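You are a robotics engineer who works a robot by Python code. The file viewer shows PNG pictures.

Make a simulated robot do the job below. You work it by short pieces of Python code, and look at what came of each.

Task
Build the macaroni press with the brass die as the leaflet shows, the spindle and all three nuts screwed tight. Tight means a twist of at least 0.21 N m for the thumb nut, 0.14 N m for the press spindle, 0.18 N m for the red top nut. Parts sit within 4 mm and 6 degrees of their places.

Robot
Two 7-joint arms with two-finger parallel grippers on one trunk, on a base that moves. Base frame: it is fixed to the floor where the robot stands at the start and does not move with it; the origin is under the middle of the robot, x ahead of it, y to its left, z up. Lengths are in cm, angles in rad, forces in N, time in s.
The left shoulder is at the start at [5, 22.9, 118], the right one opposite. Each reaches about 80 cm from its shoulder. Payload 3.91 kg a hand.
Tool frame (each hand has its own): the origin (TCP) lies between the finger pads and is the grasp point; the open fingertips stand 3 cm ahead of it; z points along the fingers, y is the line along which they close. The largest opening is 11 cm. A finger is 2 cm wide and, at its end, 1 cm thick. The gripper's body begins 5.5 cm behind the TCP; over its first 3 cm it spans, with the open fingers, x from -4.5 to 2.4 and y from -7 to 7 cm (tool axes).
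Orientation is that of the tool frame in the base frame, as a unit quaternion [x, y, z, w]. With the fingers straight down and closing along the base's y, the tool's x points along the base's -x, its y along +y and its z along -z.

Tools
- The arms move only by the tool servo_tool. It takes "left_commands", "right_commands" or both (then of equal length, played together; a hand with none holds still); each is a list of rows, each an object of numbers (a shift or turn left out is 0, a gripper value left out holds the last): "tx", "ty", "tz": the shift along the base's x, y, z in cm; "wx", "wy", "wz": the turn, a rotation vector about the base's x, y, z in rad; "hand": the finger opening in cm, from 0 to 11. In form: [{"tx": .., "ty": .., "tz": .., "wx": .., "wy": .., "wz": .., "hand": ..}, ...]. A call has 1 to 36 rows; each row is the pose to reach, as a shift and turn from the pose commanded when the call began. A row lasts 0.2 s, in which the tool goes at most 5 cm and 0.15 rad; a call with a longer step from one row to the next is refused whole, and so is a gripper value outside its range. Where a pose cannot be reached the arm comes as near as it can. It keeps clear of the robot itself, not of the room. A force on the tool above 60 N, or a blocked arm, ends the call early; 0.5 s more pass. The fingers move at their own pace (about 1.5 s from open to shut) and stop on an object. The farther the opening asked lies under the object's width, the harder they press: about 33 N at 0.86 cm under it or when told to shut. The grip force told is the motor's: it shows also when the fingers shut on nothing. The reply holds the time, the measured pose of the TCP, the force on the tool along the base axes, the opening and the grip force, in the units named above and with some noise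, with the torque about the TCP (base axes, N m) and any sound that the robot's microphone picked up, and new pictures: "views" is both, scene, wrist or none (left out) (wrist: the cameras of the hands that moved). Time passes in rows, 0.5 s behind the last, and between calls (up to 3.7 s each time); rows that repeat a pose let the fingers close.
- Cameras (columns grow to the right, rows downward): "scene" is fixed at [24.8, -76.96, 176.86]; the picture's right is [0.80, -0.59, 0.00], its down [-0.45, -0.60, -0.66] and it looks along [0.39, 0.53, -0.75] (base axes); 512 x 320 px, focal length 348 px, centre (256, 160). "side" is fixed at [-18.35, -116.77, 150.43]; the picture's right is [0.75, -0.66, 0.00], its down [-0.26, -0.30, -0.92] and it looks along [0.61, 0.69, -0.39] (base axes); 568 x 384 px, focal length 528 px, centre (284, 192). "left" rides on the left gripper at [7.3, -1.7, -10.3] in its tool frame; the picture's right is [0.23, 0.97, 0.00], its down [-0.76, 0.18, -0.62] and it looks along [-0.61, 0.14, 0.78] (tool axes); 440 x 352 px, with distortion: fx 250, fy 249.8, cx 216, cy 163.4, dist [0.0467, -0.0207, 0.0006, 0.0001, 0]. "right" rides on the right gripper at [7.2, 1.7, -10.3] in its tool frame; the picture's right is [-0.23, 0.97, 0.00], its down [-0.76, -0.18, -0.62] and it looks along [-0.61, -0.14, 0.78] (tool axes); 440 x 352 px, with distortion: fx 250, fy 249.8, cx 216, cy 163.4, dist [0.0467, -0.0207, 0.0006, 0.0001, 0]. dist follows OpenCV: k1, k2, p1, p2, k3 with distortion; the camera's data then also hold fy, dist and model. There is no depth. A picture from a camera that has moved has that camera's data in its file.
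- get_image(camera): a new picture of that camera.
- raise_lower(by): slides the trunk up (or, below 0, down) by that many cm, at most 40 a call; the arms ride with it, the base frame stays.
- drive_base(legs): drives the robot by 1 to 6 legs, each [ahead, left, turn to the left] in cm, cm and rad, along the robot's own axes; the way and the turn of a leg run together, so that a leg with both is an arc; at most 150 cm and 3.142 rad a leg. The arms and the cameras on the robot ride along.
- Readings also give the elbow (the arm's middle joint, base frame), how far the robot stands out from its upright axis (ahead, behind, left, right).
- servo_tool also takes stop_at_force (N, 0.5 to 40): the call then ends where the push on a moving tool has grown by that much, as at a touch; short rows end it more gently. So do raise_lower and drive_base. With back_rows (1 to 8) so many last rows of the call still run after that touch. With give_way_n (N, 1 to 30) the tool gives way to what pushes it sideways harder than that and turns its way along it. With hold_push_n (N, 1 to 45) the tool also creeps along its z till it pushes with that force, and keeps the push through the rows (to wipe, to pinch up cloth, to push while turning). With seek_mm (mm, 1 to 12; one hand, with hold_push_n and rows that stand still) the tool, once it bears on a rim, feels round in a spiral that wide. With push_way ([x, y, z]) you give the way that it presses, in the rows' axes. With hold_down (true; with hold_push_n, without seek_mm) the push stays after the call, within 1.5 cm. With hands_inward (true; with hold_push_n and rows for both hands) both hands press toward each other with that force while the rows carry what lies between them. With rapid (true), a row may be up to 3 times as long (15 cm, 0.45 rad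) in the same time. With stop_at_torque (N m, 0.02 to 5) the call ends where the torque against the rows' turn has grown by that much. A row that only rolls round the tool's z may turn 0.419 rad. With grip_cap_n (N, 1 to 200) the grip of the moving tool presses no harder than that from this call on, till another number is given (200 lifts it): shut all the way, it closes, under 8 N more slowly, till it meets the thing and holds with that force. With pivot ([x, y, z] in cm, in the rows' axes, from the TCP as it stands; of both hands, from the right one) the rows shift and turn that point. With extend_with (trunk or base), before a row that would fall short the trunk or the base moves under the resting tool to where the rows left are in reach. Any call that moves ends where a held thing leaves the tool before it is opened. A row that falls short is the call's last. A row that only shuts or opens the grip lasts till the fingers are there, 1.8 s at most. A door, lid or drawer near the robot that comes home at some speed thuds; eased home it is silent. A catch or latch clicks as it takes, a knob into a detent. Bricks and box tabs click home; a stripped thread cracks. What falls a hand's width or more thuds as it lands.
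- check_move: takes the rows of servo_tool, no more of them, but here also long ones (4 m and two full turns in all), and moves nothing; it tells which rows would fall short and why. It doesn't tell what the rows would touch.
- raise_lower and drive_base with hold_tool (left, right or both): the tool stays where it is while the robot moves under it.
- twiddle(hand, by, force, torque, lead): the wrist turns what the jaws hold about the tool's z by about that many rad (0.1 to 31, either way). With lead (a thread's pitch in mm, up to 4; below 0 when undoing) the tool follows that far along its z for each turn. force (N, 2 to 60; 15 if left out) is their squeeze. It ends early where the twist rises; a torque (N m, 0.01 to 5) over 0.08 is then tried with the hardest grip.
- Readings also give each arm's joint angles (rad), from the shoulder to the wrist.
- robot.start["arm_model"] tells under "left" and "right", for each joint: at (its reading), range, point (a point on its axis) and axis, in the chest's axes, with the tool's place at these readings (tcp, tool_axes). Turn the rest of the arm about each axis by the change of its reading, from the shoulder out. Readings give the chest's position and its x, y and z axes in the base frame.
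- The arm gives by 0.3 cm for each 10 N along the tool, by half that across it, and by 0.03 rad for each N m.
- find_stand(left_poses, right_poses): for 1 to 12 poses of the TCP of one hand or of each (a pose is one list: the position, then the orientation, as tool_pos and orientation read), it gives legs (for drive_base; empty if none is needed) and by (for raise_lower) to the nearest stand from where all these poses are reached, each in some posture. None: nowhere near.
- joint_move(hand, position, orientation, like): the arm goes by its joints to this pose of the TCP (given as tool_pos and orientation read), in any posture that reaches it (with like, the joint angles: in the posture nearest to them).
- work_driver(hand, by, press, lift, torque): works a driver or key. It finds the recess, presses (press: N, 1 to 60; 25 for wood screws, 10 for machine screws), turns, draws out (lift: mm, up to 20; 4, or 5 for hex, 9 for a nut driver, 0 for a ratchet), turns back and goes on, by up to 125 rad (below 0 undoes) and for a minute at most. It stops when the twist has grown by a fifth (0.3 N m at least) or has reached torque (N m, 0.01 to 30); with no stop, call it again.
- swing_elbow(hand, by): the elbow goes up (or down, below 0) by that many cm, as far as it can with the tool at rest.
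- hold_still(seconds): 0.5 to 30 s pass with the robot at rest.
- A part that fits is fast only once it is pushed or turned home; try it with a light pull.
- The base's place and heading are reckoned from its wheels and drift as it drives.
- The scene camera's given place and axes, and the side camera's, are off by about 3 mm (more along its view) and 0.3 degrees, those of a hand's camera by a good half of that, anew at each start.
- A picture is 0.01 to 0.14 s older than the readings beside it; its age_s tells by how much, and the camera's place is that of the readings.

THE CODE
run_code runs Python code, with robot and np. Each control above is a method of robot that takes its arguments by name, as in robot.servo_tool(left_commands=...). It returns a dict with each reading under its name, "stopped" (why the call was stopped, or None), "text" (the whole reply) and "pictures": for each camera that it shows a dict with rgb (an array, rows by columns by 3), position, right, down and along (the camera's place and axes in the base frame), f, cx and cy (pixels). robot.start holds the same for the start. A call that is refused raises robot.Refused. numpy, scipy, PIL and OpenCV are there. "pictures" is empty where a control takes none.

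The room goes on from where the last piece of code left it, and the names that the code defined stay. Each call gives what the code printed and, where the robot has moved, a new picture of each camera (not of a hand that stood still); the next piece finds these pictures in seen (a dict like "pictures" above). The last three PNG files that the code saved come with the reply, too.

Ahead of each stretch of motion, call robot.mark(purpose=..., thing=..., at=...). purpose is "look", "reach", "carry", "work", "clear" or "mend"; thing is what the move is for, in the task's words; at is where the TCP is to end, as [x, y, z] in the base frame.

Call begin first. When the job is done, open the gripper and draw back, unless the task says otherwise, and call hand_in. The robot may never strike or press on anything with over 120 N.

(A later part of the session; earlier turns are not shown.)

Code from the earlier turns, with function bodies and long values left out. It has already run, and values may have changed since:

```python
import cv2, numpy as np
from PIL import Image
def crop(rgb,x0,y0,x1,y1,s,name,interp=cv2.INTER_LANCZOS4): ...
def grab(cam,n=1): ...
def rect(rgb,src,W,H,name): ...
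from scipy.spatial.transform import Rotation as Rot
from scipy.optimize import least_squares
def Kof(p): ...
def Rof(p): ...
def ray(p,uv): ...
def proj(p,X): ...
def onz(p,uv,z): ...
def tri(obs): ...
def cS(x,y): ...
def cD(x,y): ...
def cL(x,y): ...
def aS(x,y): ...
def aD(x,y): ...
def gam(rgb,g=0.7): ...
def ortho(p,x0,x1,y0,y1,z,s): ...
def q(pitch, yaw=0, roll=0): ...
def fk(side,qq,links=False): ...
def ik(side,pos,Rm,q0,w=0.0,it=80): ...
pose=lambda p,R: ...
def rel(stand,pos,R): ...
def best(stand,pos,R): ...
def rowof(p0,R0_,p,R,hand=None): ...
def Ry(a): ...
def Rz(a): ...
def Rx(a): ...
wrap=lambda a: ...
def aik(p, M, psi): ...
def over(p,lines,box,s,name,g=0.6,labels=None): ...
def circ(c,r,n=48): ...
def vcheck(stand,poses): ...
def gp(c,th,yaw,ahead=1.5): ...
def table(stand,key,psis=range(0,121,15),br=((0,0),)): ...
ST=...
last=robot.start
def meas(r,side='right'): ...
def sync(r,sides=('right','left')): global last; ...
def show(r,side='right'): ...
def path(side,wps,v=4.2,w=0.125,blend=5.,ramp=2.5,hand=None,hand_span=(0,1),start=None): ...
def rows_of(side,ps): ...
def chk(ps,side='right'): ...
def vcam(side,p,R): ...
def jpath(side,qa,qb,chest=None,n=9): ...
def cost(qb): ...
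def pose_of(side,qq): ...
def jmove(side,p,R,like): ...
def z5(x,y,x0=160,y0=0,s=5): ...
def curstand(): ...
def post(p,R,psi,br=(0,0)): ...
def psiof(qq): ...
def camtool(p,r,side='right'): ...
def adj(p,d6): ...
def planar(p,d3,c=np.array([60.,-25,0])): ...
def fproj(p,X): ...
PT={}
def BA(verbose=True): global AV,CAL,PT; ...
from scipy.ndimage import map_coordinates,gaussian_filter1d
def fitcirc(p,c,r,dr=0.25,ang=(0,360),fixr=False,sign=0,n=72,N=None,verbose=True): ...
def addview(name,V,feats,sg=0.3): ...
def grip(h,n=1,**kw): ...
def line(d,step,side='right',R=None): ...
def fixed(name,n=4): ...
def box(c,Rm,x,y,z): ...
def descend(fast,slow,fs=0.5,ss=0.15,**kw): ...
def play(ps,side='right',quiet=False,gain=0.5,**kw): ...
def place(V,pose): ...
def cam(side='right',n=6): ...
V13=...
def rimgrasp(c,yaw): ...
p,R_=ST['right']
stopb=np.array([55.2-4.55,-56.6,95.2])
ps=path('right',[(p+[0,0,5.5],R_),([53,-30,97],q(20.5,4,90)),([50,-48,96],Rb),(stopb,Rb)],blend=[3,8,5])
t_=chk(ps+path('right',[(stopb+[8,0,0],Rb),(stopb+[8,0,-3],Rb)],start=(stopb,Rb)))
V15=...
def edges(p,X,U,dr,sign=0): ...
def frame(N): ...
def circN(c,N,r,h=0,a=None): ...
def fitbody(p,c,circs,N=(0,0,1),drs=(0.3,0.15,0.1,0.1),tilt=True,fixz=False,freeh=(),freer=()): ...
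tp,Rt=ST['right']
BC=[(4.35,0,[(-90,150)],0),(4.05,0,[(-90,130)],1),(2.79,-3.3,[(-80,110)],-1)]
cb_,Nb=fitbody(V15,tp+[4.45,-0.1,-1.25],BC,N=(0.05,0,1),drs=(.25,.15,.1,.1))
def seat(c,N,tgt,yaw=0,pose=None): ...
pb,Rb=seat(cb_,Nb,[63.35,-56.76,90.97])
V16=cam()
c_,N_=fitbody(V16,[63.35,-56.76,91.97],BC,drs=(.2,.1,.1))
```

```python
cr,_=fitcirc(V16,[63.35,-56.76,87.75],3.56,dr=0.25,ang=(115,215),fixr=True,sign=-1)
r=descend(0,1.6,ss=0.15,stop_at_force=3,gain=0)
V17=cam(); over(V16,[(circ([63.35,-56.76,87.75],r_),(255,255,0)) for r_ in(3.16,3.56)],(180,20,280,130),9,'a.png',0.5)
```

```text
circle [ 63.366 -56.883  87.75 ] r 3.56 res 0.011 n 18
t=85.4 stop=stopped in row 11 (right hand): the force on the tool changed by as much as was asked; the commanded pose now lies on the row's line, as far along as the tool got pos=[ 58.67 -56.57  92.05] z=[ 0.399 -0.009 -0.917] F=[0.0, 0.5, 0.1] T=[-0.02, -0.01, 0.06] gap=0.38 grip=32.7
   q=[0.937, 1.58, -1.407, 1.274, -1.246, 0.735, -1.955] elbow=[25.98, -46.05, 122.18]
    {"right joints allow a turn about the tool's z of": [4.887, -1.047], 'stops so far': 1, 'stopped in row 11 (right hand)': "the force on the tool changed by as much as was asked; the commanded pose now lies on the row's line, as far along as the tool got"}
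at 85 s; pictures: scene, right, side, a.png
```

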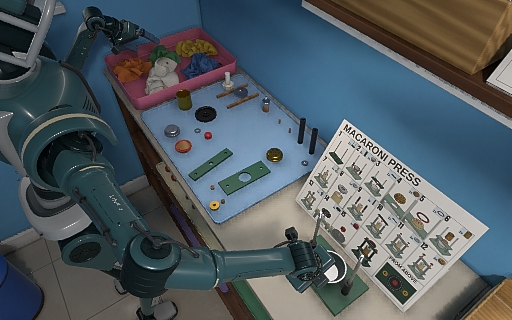

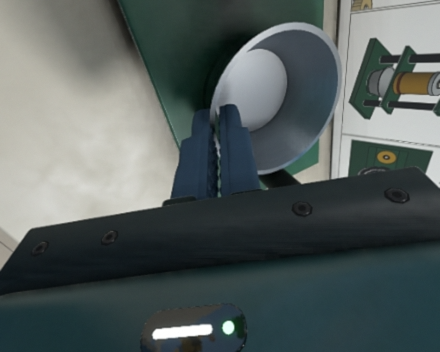

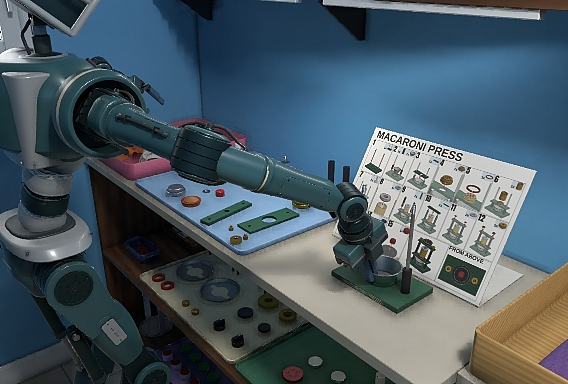

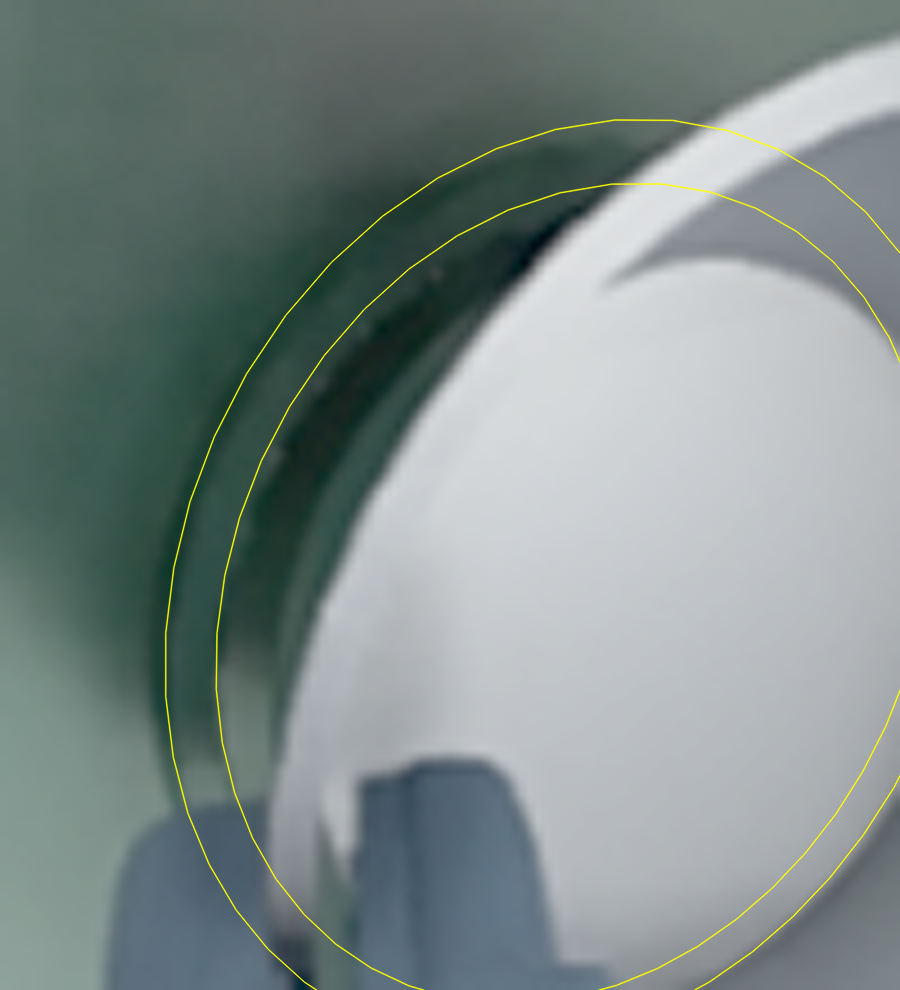

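```python
robot.mark(purpose='clear',thing='bowl in the ring',at=[56.3,-56.5,97.5])
r=grip(2.4); V18=cam(); c_,N_=fitbody(V18,[63.35,-56.76,90.8],BC,drs=(.3,.15,.1))
p,R_=ST['right']; zt=R_.as_matrix()[:,2]
u=PT['pl h3']-PT['pl h1']; yawP=np.degrees(np.arctan2(u[1],u[0])); u/=np.linalg.norm(u)
gP=np.r_[(PT['pl h1']+1.2*u)[:2],86.25+0.15+2.58]; RP=q(52,yawP,180)
w=PT['rodRtop']-PT['rodLtop']; yawR=np.degrees(np.arctan2(w[1],w[0])); w/=np.linalg.norm(w); print(yawP,yawR)
pP=np.r_[(PT['rodLtop']+1.2*w)[:2],111.5]; RPp=q(52,yawR,180)
preP=gP+[-1,0,7]
ps=path('right',[(p-6*zt+[-1,0,0],R_),([52,-40,100],q(35,0,135)),(preP,RP)],blend=[3,8],hand=8,hand_span=(0.45,1))
ps2=path('right',[(gP,RP)],start=(preP,RP))
ps3=path('right',[(gP+[0,0,7],RP),([60,-24,106],q(52,-50,180)),(pP+[0,14,1],RPp),(pP,RPp)],start=(gP,RP))
ps4=path('right',[(pP-[0,0,16],RPp)],start=(pP,RPp))
print(len(ps),chk(ps)); print(chk(ps+ps2)); print(len(ps+ps2+ps3+ps4),chk(ps+ps2+ps3+ps4))
table(curstand(),{'pre':(preP,RP),'g':(gP,RP),'mid':([60,-24,106],q(52,-50,180)),'p0':(pP+[0,14,1],RPp),'p':(pP,RPp),'p2':(pP-[0,0,16],RPp)},br=((0,0),(0,1)))
```

```text
t=85.9 stop=None pos=[ 58.94 -56.59  92.11] z=[ 0.396 -0.004 -0.918] F=[0.2, 1.5, -0.3] T=[0.01, -0.02, -0.01] gap=2.39 grip=0.0
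   q=[0.939, 1.574, -1.403, 1.267, -1.248, 0.749, -1.955] elbow=[25.74, -45.98, 122.05]
    {"right joints allow a turn about the tool's z of": [4.887, -1.047], 'stops so far': 1}
   body [ 63.182 -56.775  90.678] tilt deg [-0.94  1.29] h [np.float64(-0.0), np.float64(-0.0), np.float64(-3.3)] r [np.float64(4.35), np.float64(4.05), np.float64(2.79)] res 0.0057
-2.1316081267346565 -92.10392088710857
17 every row is in reach
every row is in reach
49 every row is in reach
(17.82, 7.47, np.float64(1.5644118203896131), 122.89) sh [ 23. -15. 123.] psi: [0, 15, 30, 45, 60, 75, 90, 105, 120]
pre     s0+ j5  j5  j5  j5  j5  j5  j5  j5  j5  | s0- j7  0.1 0.1 0.1 0.1 0.1 0.1 0.1 j3 
g       s0+ j5  j5  j5  j5  j5  j5  j5  j5  j5  | s0- j7  0.1 0.3 0.3 0.3 0.3 0.3 0.3 0.1
mid     s0+ 0.1 j6  j6  j6  j6  j6  j6  0.2 0.1 | s0- 0.1 j6  j6  j6  j6  j6  j6  0.2 0.1
p0      s0+ j6  j6  j6  j6  j6  j6  j6  j6  0.1 | s0- j6  j6  j6  j6  j6  j6  j6  j6  0.1
p       s0+ 0.2 0.1 j6  j5  j5  j6  0.2 0.3 j3  | s0- 0.2 0.1 j6  j6  j6  j6  0.2 0.3 j3 
p2      s0+ 0.5 0.3 0.1 j5  j5  j5  0.2 0.4 0.3 | s0- 0.5 0.4 0.3 0.3 0.2 0.3 0.3 0.4 0.3
at 86 s; pictures: scene, right, side
```

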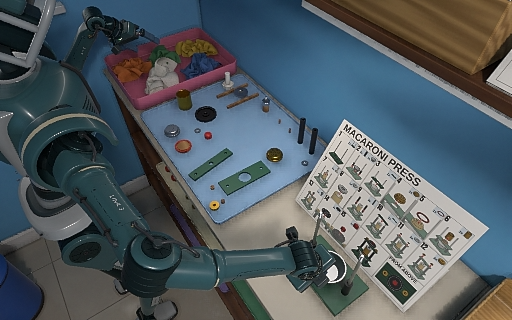

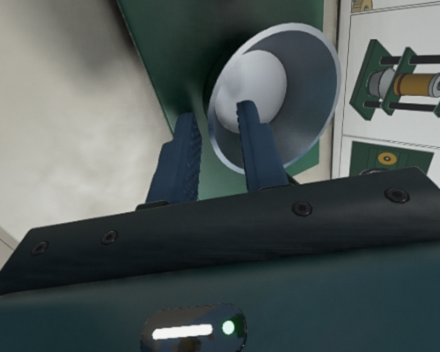

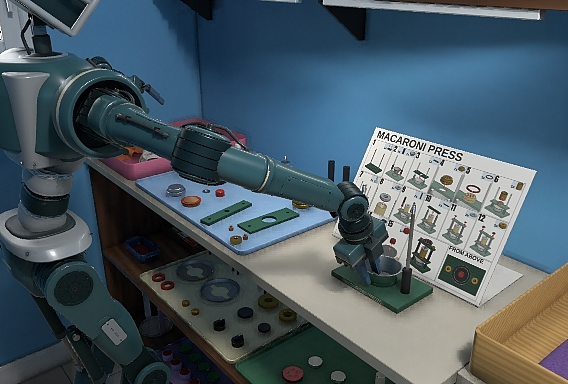

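```python
robot.mark(purpose='reach',thing='die plate',at=list(gP))
r=play(ps); V19=cam(); print(psiof(r['right_joint angles']))
over(V19,[(circ(PT[k],0.5),(255,0,0)) for k in('pl h1','pl h3')]+[(circ((PT['pl h1']+PT['pl h3'])/2,2.1),(255,0,0))],(60,0,400,210),4.3,'a.png',0.8)
```

```text
err [ 0.134 -0.114  0.06 ] [ 0.002 -0.006 -0.004]
t=92.2 stop=None pos=[ 58.32 -17.06  96.04] z=[ 0.791 -0.031 -0.611] F=[0.1, -0.6, 0.8] T=[-0.01, -0.01, 0.0] gap=8.01 grip=0.0
   q=[0.03, 1.037, -0.585, 2.428, 0.007, -1.232, -1.97] elbow=[26.33, -41.13, 106.23]
    {"right joints allow a turn about the tool's z of": [2.793, -1.396], 'stops so far': 1}
67.9927518402894
at 92 s; pictures: scene, right, side, a.png
```

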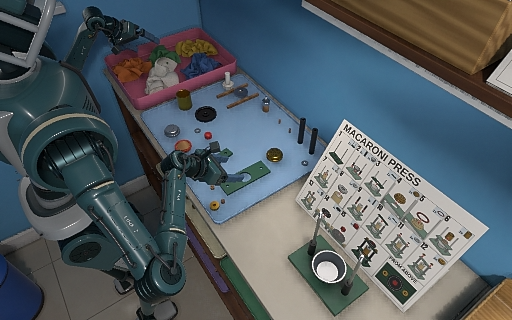

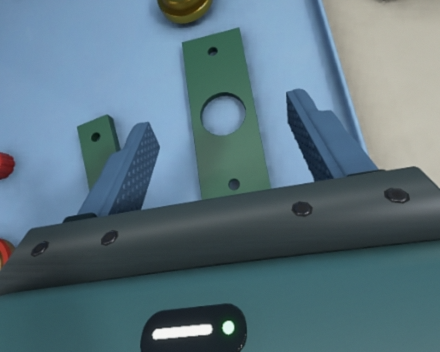

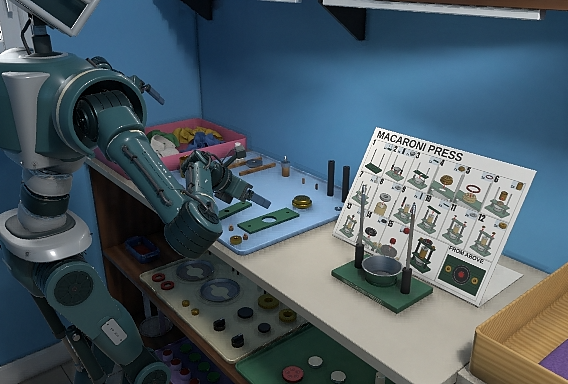

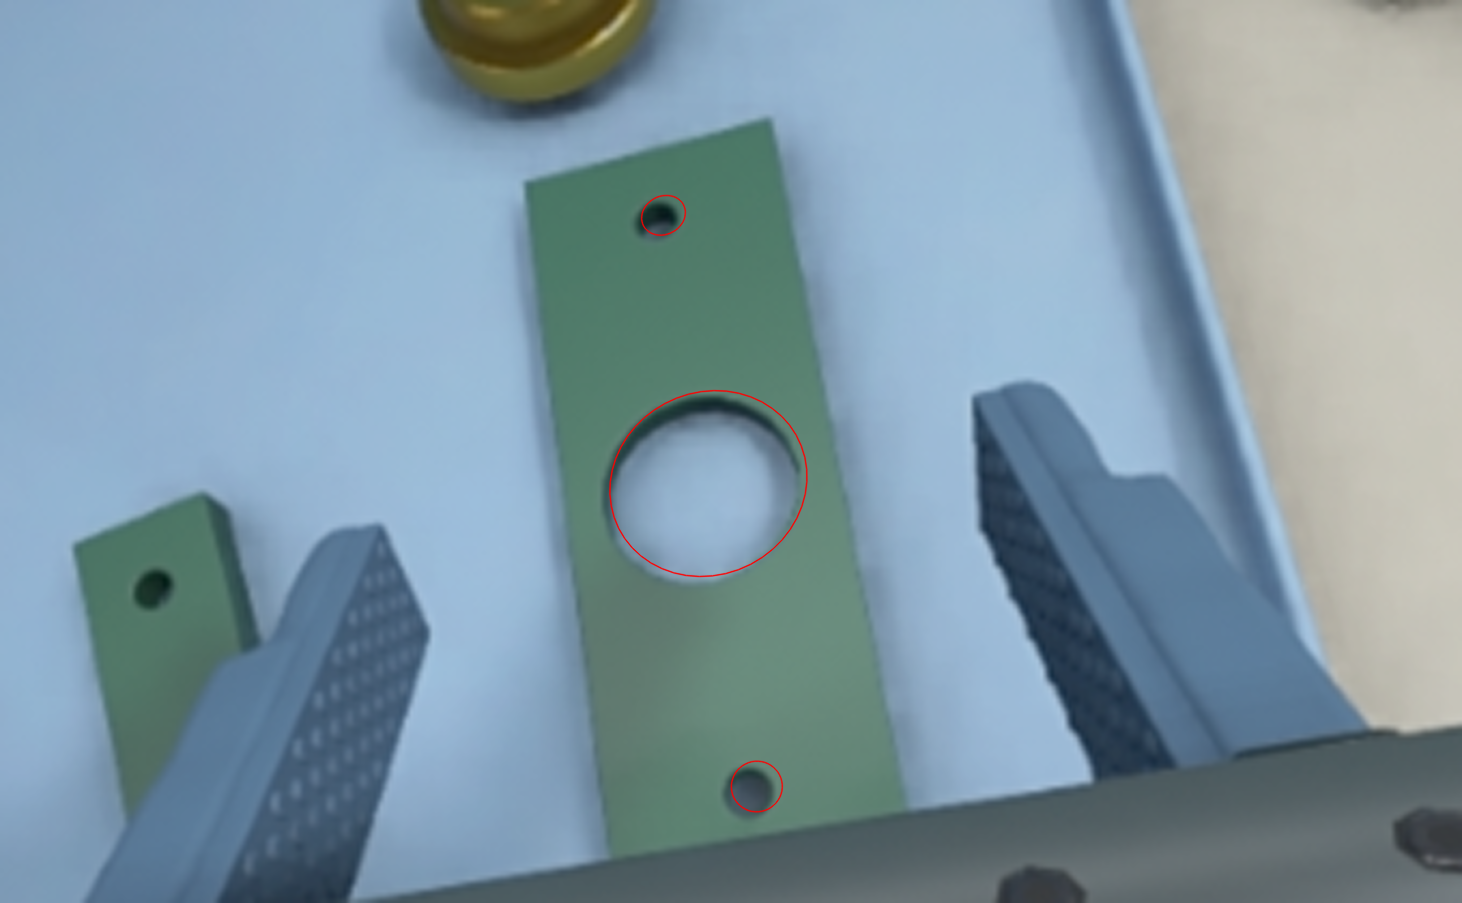

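```python
z19=lambda x,y:z5(x,y,60,0,4.3)
h1,r1=fitcirc(V19,onz(V19,z19(750,790),87.1),0.48,dr=0.15); h3,r3=fitcirc(V19,onz(V19,z19(657,219),87.1),0.48,dr=0.15)
hc,rc=fitcirc(V19,onz(V19,z19(703,490),87.1),2.1,dr=0.12,ang=(-70,70),sign=1,fixr=False)
hc,Nn=fitbody(V19,onz(V19,z19(703,490),87.1),[(2.1,0,[(-70,70)],1),(2.1,0,[(110,250)],-1),(2.1,-0.8,[(-50,50)],-1)],drs=(.12,.08,.08),tilt=False,fixz=True,freeh=(2,),freer=())
print(np.linalg.norm(h1-h3),(h1+h3)/2,np.degrees(np.arctan2(*(h3-h1)[1::-1])))
cn=onz(V19,[z19(526,182),z19(771,118)],87.1); print(cn,np.linalg.norm(cn[0]-cn[1]))
print(onz(V19,[z19(610,858),z19(907,808)],87.1))
addview('V19',V19,{'pl h1':proj(V19,h1),'pl h3':proj(V19,h3),'bar h3':z19(153,588)},0.25); BA(False); print({k:PT[k].round(2) for k in('bar h1','bar h3','pl h1','pl h3','die','wash1','rodLtop','rodRtop','rodLbase')})
```

```text
circle [ 57.894 -16.715  87.1  ] r 0.495 res 0.005 n 72
   circle [ 71.055 -17.21   87.1  ] r 0.477 res 0.006 n 72
   circle [ 64.514 -16.974  87.1  ] r 2.066 res 0.008 n 28
   body [ 64.494 -16.964  87.1  ] tilt deg [0. 0.] h [np.float64(-0.0), np.float64(0.0), np.float64(-0.74)] r [np.float64(2.1), np.float64(2.1), np.float64(2.1)] res 0.0114
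13.169721074363988 [ 64.475 -16.962  87.1  ] -2.1559813194569286
[[ 73.016 -14.432  87.1  ]
 [ 72.797 -20.198  87.1  ]] 5.769747961129785
[[ 57.181 -13.773  87.1  ]
 [ 56.986 -19.627  87.1  ]]
{'bar h1': array([52.2 , -6.63, 87.35]), 'bar h3': array([65.24, -4.65, 87.36]), 'pl h1': array([ 57.97, -16.86,  87.15]), 'pl h3': array([ 71.12, -17.35,  87.15]), 'die': array([ 78.15, -15.78,  88.97]), 'wash1': array([63.38, 11.72, 86.54]), 'rodLtop': array([ 63.62, -50.22, 107.6 ]), 'rodRtop': array([ 63.13, -63.41, 107.62]), 'rodLbase': array([ 63.63, -50.24,  87.5 ])}
at 92 s; pictures: none, as the robot has not moved
```

```python
u=(h3-h1)/np.linalg.norm(h3-h1); gP=np.r_[(h1+1.25*u)[:2],86.3+2.58]; RP=q(52,-2.15,180)
r=play(path('right',[(gP+[0,0,2.5],RP),(gP+[0,0,0.55],RP)],v=2.5,blend=2,hand=7.0),gain=0.3)
r=descend(0,0.8,ss=0.12,stop_at_force=2.5,gain=0)
V20=cam(); print(fitcirc(V20,hc,2.1,dr=0.25,ang=(-70,70),sign=1,fixr=True))
over(V20,[(circ(h1,0.5),(255,0,0)),(circ(hc,2.1),(255,0,0))],(60,0,400,210),4.3,'a.png',0.8)
```

```text
err [-0.084  0.022 -0.08 ] [ 0.005 -0.002 -0.   ]
t=93.7 stop=None pos=[ 59.06 -16.74  89.35] z=[ 0.789 -0.027 -0.614] F=[0.6, 0.5, 0.3] T=[-0.02, -0.02, 0.01] gap=7.02 grip=0.0
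   q=[-0.016, 0.942, -0.667, 2.241, -0.152, -1.082, -1.932] elbow=[25.48, -39.54, 103.5]
    {"right joints allow a turn about the tool's z of": [2.793, -1.396], 'stops so far': 1}
t=95.3 stop=stopped in row 5 (right hand): the force on the tool changed by as much as was asked; the commanded pose now lies on the row's line, as far along as the tool got pos=[ 59.27 -16.78  89.17] z=[ 0.789 -0.029 -0.614] F=[-0.5, -1.1, 0.5] T=[-0.03, -0.02, -0.02] gap=7.02 grip=0.1
   q=[-0.014, 0.939, -0.67, 2.232, -0.154, -1.077, -1.932] elbow=[25.5, -39.66, 103.73]
    {"right joints allow a turn about the tool's z of": [2.793, -1.396], 'stops so far': 1, 'stopped in row 5 (right hand)': "the force on the tool changed by as much as was asked; the commanded pose now lies on the row's line, as far along as the tool got"}
   circle [ 64.546 -17.009  87.1  ] r 2.1 res 0.007 n 28
(array([ 64.546, -17.009,  87.1  ]), 2.1)
at 95 s; pictures: scene, right, side, a.png
```

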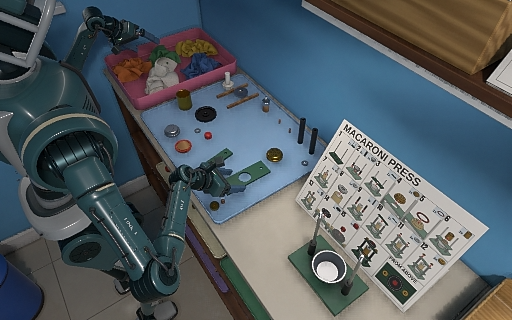

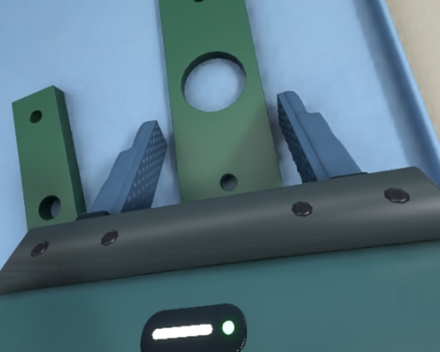

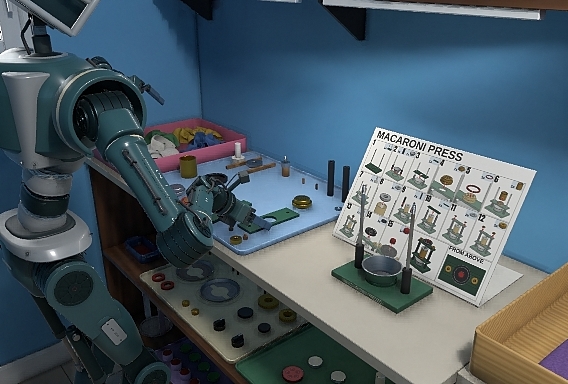

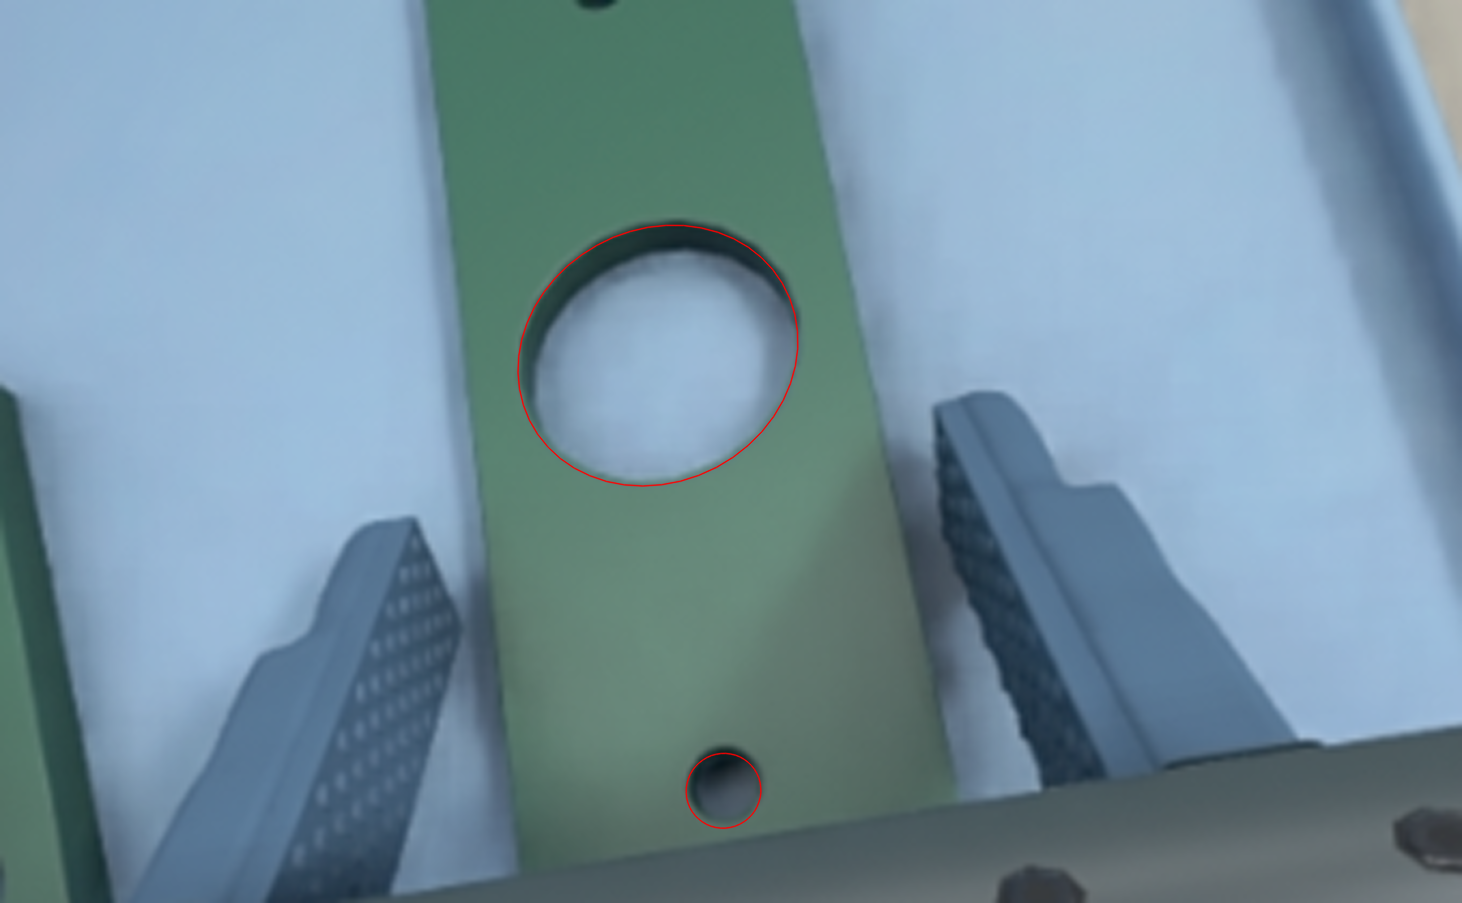

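```python
r=grip(4.5); V21=cam()
p,R_=ST['right']
robot.mark(purpose='carry',thing='die plate onto the two rods',at=[63.6,-51.4,95.6])
r=play(path('right',[(p+[0,0,4],R_)],v=2)); V22=cam()
a=cv2.resize(V21['rgb'][0:210,140:310],None,fx=4,fy=4,interpolation=cv2.INTER_CUBIC);b=cv2.resize(V22['rgb'][0:210,140:310],None,fx=4,fy=4,interpolation=cv2.INTER_CUBIC)
Image.fromarray(np.hstack([a,b])).save('a.png')
```

```text
t=95.8 stop=None pos=[ 59.28 -16.8   89.17] z=[ 0.789 -0.027 -0.614] F=[0.6, -0.8, -0.8] T=[0.01, -0.03, 0.05] gap=5.81 grip=33.2
   q=[-0.014, 0.939, -0.67, 2.232, -0.154, -1.079, -1.932] elbow=[25.5, -39.66, 103.73]
    {"right joints allow a turn about the tool's z of": [2.793, -1.396], 'stops so far': 1}
   err [-0.12  0.   -0.1 ] [0.003 0.004 0.004]
t=97.3 stop=None pos=[ 59.15 -16.78  93.07] z=[ 0.786 -0.025 -0.618] F=[0.3, 0.3, -1.7] T=[-0.02, 0.1, -0.02] gap=5.83 grip=32.8
   q=[0.033, 0.986, -0.639, 2.335, -0.051, -1.173, -1.963] elbow=[26.28, -40.51, 105.0]
    {"right joints allow a turn about the tool's z of": [2.793, -1.396], 'stops so far': 1}
at 97 s; pictures: scene, right, side, a.png
```

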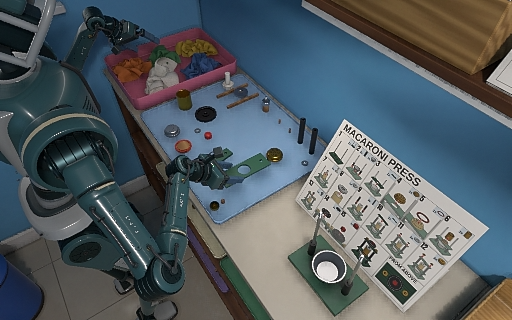

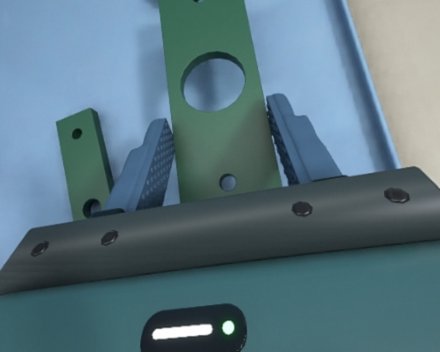

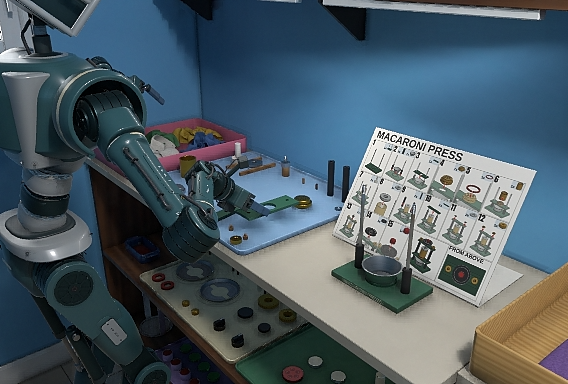

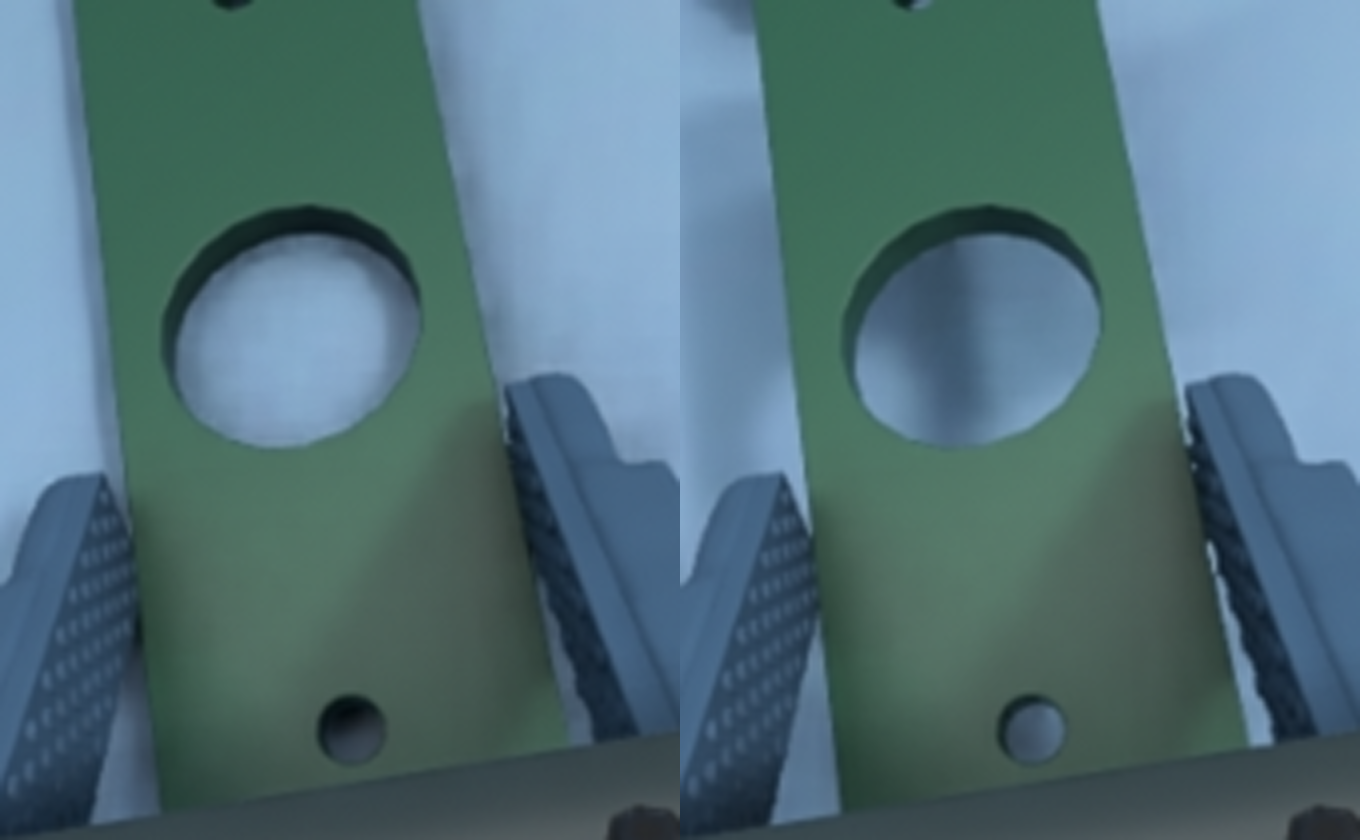

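```python
def plate_in(V,z0,h1g,hcg):
    a,_=fitcirc(V,onz(V,h1g,z0),0.49,dr=0.12,fixr=True,verbose=False)
    b,_=fitbody(V,onz(V,hcg,z0),[(2.1,0,[(0,360)],0)],drs=(.1,.06),tilt=False,fixz=True,freer=(0,))
    return a,b
def fitline(p,X0,X1,dr=0.2,sign=0,n=30):
    X0,X1=np.array(X0,float),np.array(X1,float); d=(X1-X0)/np.linalg.norm(X1-X0); nrm=np.cross([0,0,1.],d)
    uv,w=edges(p,np.linspace(X0,X1,n),np.tile(nrm,(n,1)),dr,sign); Y=onz(p,uv,X0[2]); s=(Y-X0)@d; t=(Y-X0)@nrm
    o=least_squares(lambda x:x[0]+x[1]*s-t,[0,0],loss='cauchy',f_scale=0.02); return o.x
def plate_pose(V,z0):
    a,b=plate_in(V,z0,[228,182.3],[213,82]); u=(b-a)/np.linalg.norm(b-a); n=np.cross([0,0,1],u)
    l=fitline(V,a+2.9*n+4*u,a+2.9*n+12*u); r_=fitline(V,a-2.9*n+4*u,a-2.9*n+12*u)
    yaw=np.degrees(np.arctan2(u[1],u[0])); print('   h1',a,'len',np.linalg.norm(b-a).round(3),'yaw holes',yaw.round(2),'edges',l.round(3),r_.round(3),'yaw edges',(yaw+np.degrees(l[1]+r_[1])/2).round(2))
    return a,b,yaw
p,R_=ST['right']
a,b,yw=plate_pose(V22,87.1+(p[2]-89.15)); print(a-p)
pPl,RPl=seat(a,[0,0,1.],np.r_[PT['rodLtop'][:2],109.9],yaw=yawR-yw); print(pPl)
def Ryaw(d): return Rot.from_euler('z',d,degrees=True)
ps=path('right',[([61,-22,101],Ryaw(-35)*R_),([63,-32,110.5],Ryaw(-78)*R_),(pPl+[0,8,1],RPl),(pPl,RPl)],v=3.6,w=0.11,blend=6)
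ps4=path('right',[(pPl-[0,0,16.5],RPl)],start=(pPl,RPl))
print(len(ps),chk(ps+ps4))
for P_,Rr,_ in ps: print(P_.round(1),(P_+(Rr*R_.inv()).apply(a-p+(b-a)/np.linalg.norm(b-a)*15.2)).round(1))
```

```text
body [ 64.486 -16.966  91.07 ] tilt deg [0. 0.] h [np.float64(0.0)] r [np.float64(2.082)] res 0.0045
   h1 [ 57.923 -16.688  91.07 ] len 6.569 yaw holes -2.43 edges [0.043 0.003] [-0.05   0.008] yaw edges -2.12
[-1.287  0.092 -2.05 ]
[ 63.531 -51.512 111.95 ]
20 every row is in reach
[ 59.3 -17.   93.4] [ 73.2 -17.8  91.4]
[ 59.5 -17.5  94.3] [ 73.3 -19.3  92.2]
[ 59.8 -18.4  95.6] [ 73.3 -21.6  93.6]
[ 60.1 -19.4  97. ] [ 73.2 -24.   95. ]
[ 60.4 -20.3  98.4] [ 72.9 -26.4  96.4]
[ 60.7 -21.3  99.8] [ 72.5 -28.7  97.8]
[ 61.  -22.5 101.3] [ 71.9 -31.1  99.2]
[ 61.3 -23.8 102.7] [ 71.2 -33.6 100.6]
[ 61.6 -25.2 104. ] [ 70.4 -36.  102. ]
[ 61.9 -26.7 105.4] [ 69.4 -38.4 103.4]
[ 62.2 -28.1 106.8] [ 68.4 -40.6 104.8]
[ 62.5 -29.6 108.2] [ 67.3 -42.7 106.2]
[ 62.8 -31.6 109.6] [ 66.1 -45.1 107.6]
[ 63.1 -34.7 110.9] [ 65.  -48.4 108.9]
[ 63.3 -38.1 111.8] [ 64.1 -52.  109.8]
[ 63.4 -41.7 112.4] [ 63.5 -55.6 110.3]
[ 63.5 -45.3 112.6] [ 63.1 -59.2 110.5]
[ 63.5 -48.7 112.3] [ 63.1 -62.6 110.3]
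[ 63.5 -50.8 112. ] [ 63.1 -64.7 110. ]
[ 63.5 -51.5 112. ] [ 63.1 -65.4 109.9]
at 97 s; pictures: scene, side
```

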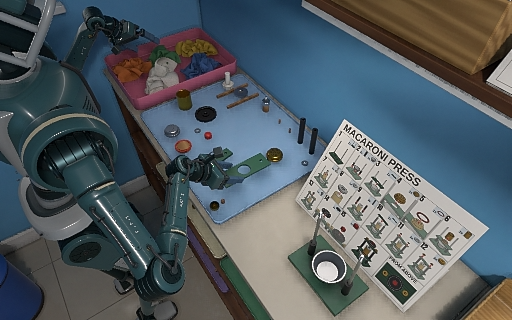

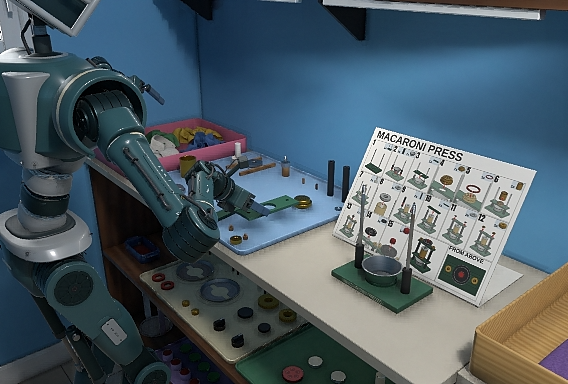

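```python
pPl,RPl=seat(a,[0,0,1.],np.r_[PT['rodLtop'][:2],109.9],yaw=yawR+2.17)
ps=path('right',[([61,-22,102],Ryaw(-35)*R_),([63,-31,113],Ryaw(-76)*R_),(pPl+[0,7,1.4],RPl),(pPl,RPl)],v=3.6,w=0.11,blend=6)
t_=chk(ps+path('right',[(pPl-[0,0,16.5],RPl)],start=(pPl,RPl))); print(t_)
if t_.startswith('every'):
    r=play(ps); V23=cam(n=8); print(psiof(r['right_joint angles']))
    over(V23,[(circ(PT['rodLtop'],0.3),(255,0,0)),(circ(PT['rodRtop'],0.3),(255,0,0))],(130,0,330,210),5,'a.png',0.8)
    D7=fixed('side');S7=fixed('scene')
    L=[([PT[k],PT[k]+[0,0,2.3]],(255,0,0)) for k in('rodLtop','rodRtop')]
    Image.fromarray(np.hstack([over(D7,L,(340,150,440,230),8,None,0.8),over(S7,L,(295,190,385,270),8,None,0.8)])).save('b.png')
```

```text
every row is in reach
   err [ 0.005 -0.009 -0.05 ] [ 0.001 -0.002  0.   ]
t=101.9 stop=None pos=[ 63.53 -51.52 111.9 ] z=[-0.025 -0.786 -0.617] F=[0.8, 0.5, -1.4] T=[0.11, 0.0, 0.02] gap=5.83 grip=33.2
   q=[0.833, 0.185, 0.546, 1.58, -1.023, -1.625, -2.576] elbow=[47.39, -21.05, 103.98]
    {"right joints allow a turn about the tool's z of": [5.585, -0.873], 'stops so far': 1}
-16.16371580369728
at 102 s; pictures: scene, right, side, a.png, b.png
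```

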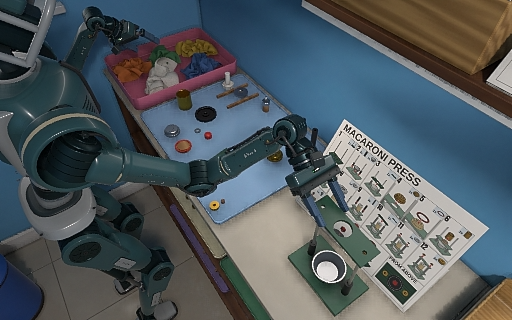

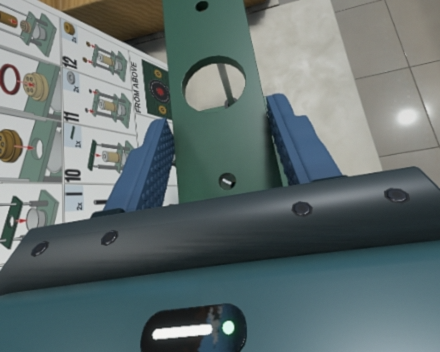

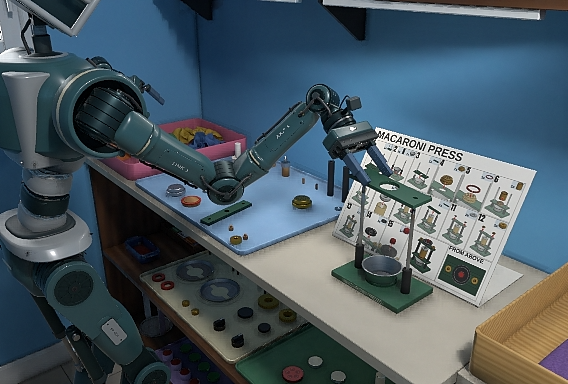

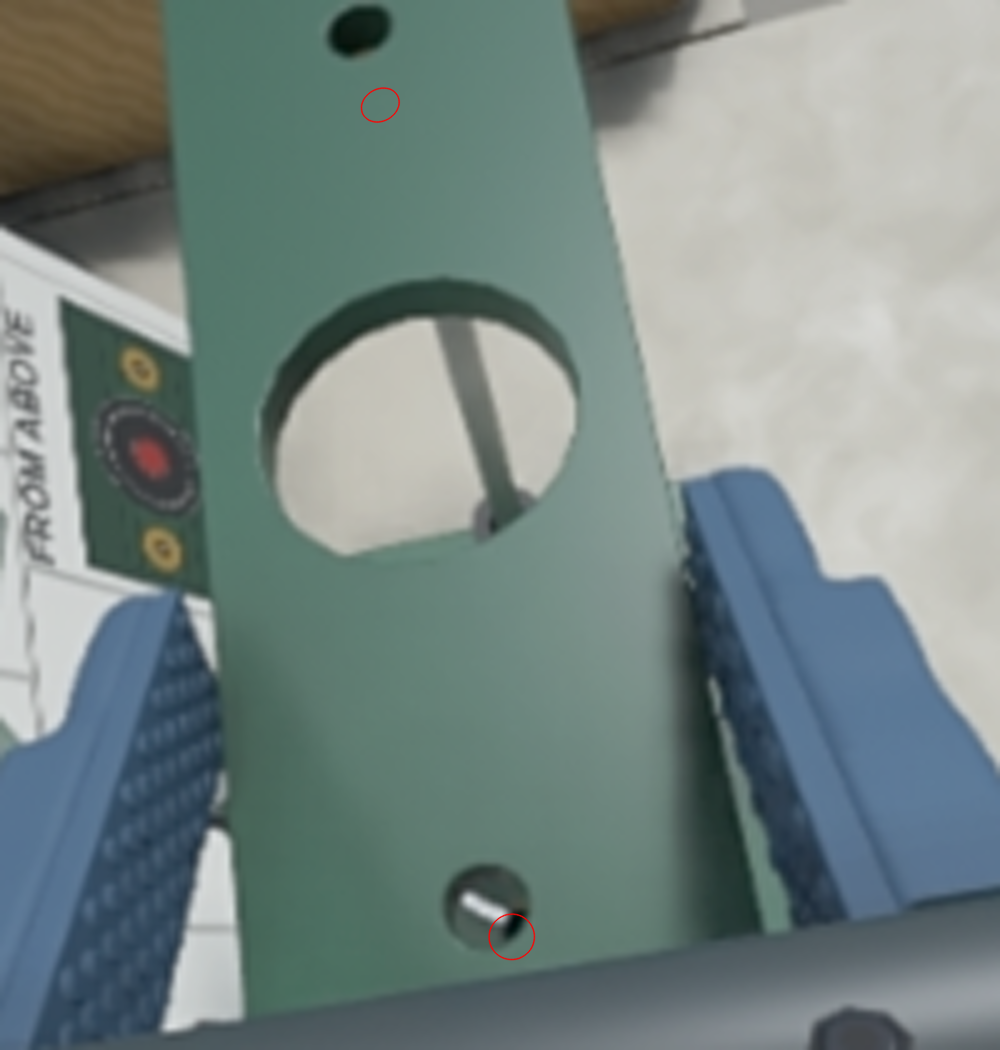

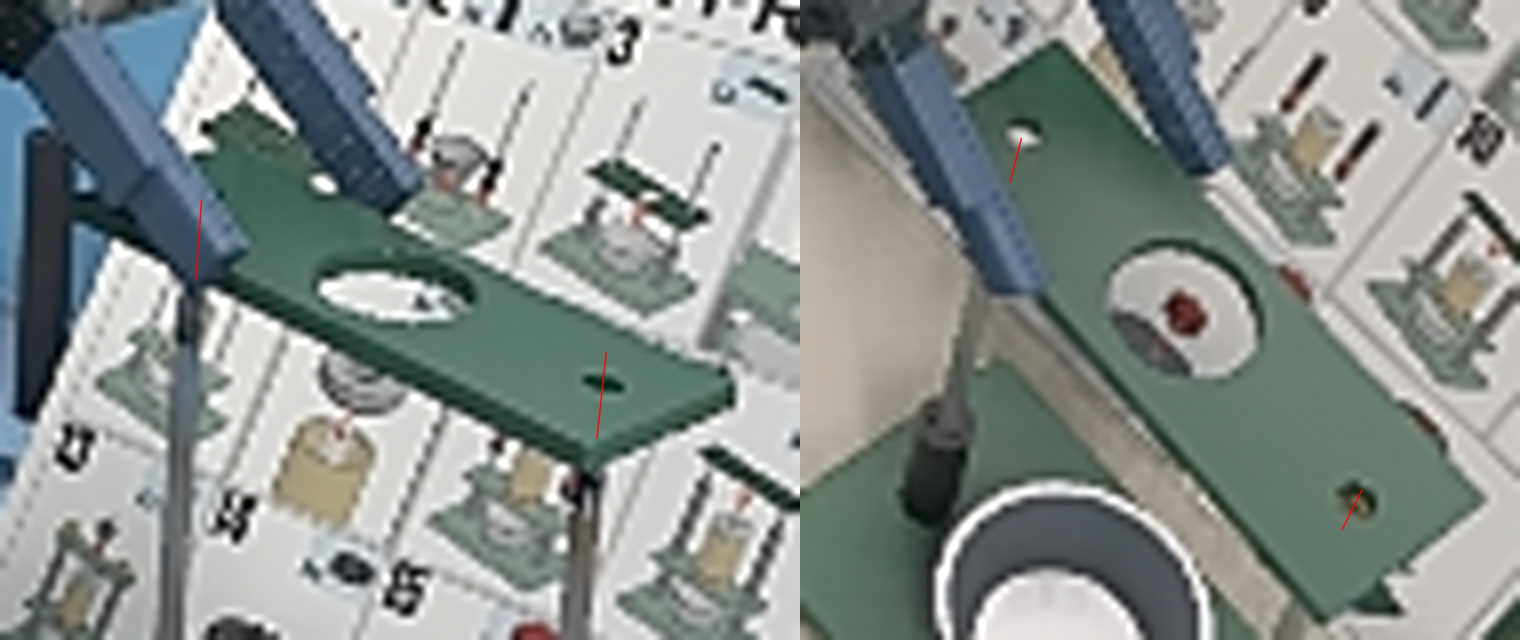

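```python
HS=6.59
def fitplate(V,c,Rm,rh=0.49,rc=2.085,wid=2.88,drs=(.25,.12,.08),ext=(3.5,13.5),cen=True,ends=None):
    """plate top face: origin at the middle, x from near hole to far hole"""
    c=np.array(c,float)
    for dr in drs:
        M=Rm.as_matrix(); a=np.radians(np.arange(0,360,10)); U=np.c_[np.cos(a),np.sin(a),0*a]; E=[]
        for cx,r_ in ((-HS,rh),(HS,rh))+(((0,rc),) if cen else ()):
            X=c+(U*r_+[cx,0,0])@M.T; uv=fproj(V,X); ok=(uv[:,1]>1.5)
            uv,w=edges(V,X[ok],(U@M.T)[ok],dr,1 if r_==rh else 0); E.append(('c',cx,r_,ray(V,uv).reshape(-1,3),w))
        for s in(1,-1):
            X=c+np.c_[np.linspace(ext[0]-HS,ext[1]-HS,25),np.full(25,s*wid),np.zeros(25)]@M.T
            uv,w=edges(V,X,np.tile(s*M[:,1],(25,1)),dr,0); E.append(('l',s,wid,ray(V,uv),w))
        def f(x):
            M2=Rot.from_rotvec(x[3:]).as_matrix()@M; cc=c+x[:3]; n=M2[:,2]; o=[]
            for k,a1,a2,d,w in E:
                Y=(V['position']+d*(((cc-V['position'])@n)/(d@n))[:,None]-cc)@M2
                o.append(w*(np.hypot(Y[:,0]-a1,Y[:,1])-a2 if k=='c' else a1*Y[:,1]-a2))
            o.append([5*(M2[2,1]-M[2,1])]); return np.concatenate(o)
        o=least_squares(f,np.zeros(6),loss='soft_l1',f_scale=0.015); c=c+o.x[:3]; Rm=Rot.from_rotvec(o.x[3:])*Rm
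    M=Rm.as_matrix(); print('   plate near',(c-HS*M[:,0]).round(3),'far',(c+HS*M[:,0]).round(3),'ypr',Rm.as_euler('ZYX',degrees=True).round(2),'res',np.median(np.abs(o.fun)).round(4))
    return c,Rm
def platelines(c,Rm,col=(255,0,0),wid=2.88,rc=2.085):
    M=Rm.as_matrix(); return [(c+circ([cx,0,0],r_)@M.T,col) for cx,r_ in((-HS,.49),(HS,.49),(0,rc))]+[(c+np.array([[x,s*wid,0] for x in np.linspace(-8.4,8.4,9)])@M.T,col) for s in(1,-1)]
c22,R22=fitplate(V22,b,Rot.from_euler('z',-2.15,degrees=True))
c23,R23=fitplate(V23,[63.38,-56.8,109.6],Rot.from_euler('ZY',[yawR,3.5],degrees=True))
for z in (109.6,): 
    print('rod B line'); 
over(V23,platelines(c23,R23)+[([PT['rodRtop'],PT['rodRbase']],(0,255,0)),([PT['rodLtop'],PT['rodLbase']],(0,255,0)),(circ([63.14,-63.4,92.9],1),(0,255,0))],(130,0,330,210),5,'a.png',0.8)
p,R_=ST['right']
for z in (106,100,95.7):
  for psi in (-16,0,15):
    qq=post(np.r_[p[:2],z],R_,psi,(0,1)); T,A,P_,X=fk('right',qq,True); print(z,psi,qq.round(2),(np.array(last['chest axes']).T@P_[3]+last['chest position']).round(1))
```

```text
plate near [ 57.813 -16.756  91.427] far [ 70.981 -17.205  91.102] ypr [-1.95  1.41  0.76] res 0.0149
   plate near [ 63.563 -50.189 110.374] far [ 63.104 -63.3   109.111] ypr [-92.     5.5   -0.03] res 0.0135
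rod B line
106 -16 [ 0.72  0.15  0.59  1.56 -1.   -1.54 -2.48] [ 44.9 -20.3 101.1]
106 0 [ 0.62  0.32  0.41  1.56 -0.8  -1.7  -2.35] [ 42.3 -25.2 100.3]
106 15 [ 0.56  0.49  0.24  1.56 -0.59 -1.81 -2.21] [ 40.  -29.8 101. ]
100 -16 [ 0.63  0.11  0.62  1.51 -0.98 -1.44 -2.37] [ 42.8 -19.4  99. ]
100 0 [ 0.53  0.28  0.44  1.51 -0.79 -1.59 -2.24] [ 40.2 -24.1  98.3]
100 15 [ 0.46  0.44  0.26  1.51 -0.59 -1.7  -2.1 ] [ 38.  -28.6  98.9]
95.7 -16 [ 0.57  0.1   0.64  1.45 -0.98 -1.36 -2.28] [ 41.5 -19.   97.9]
95.7 0 [ 0.48  0.25  0.45  1.45 -0.79 -1.5  -2.16] [ 38.9 -23.4  97.2]
95.7 15 [ 0.41  0.41  0.27  1.45 -0.6  -1.62 -2.02] [ 36.9 -27.8  97.8]
at 102 s; pictures: a.png
```

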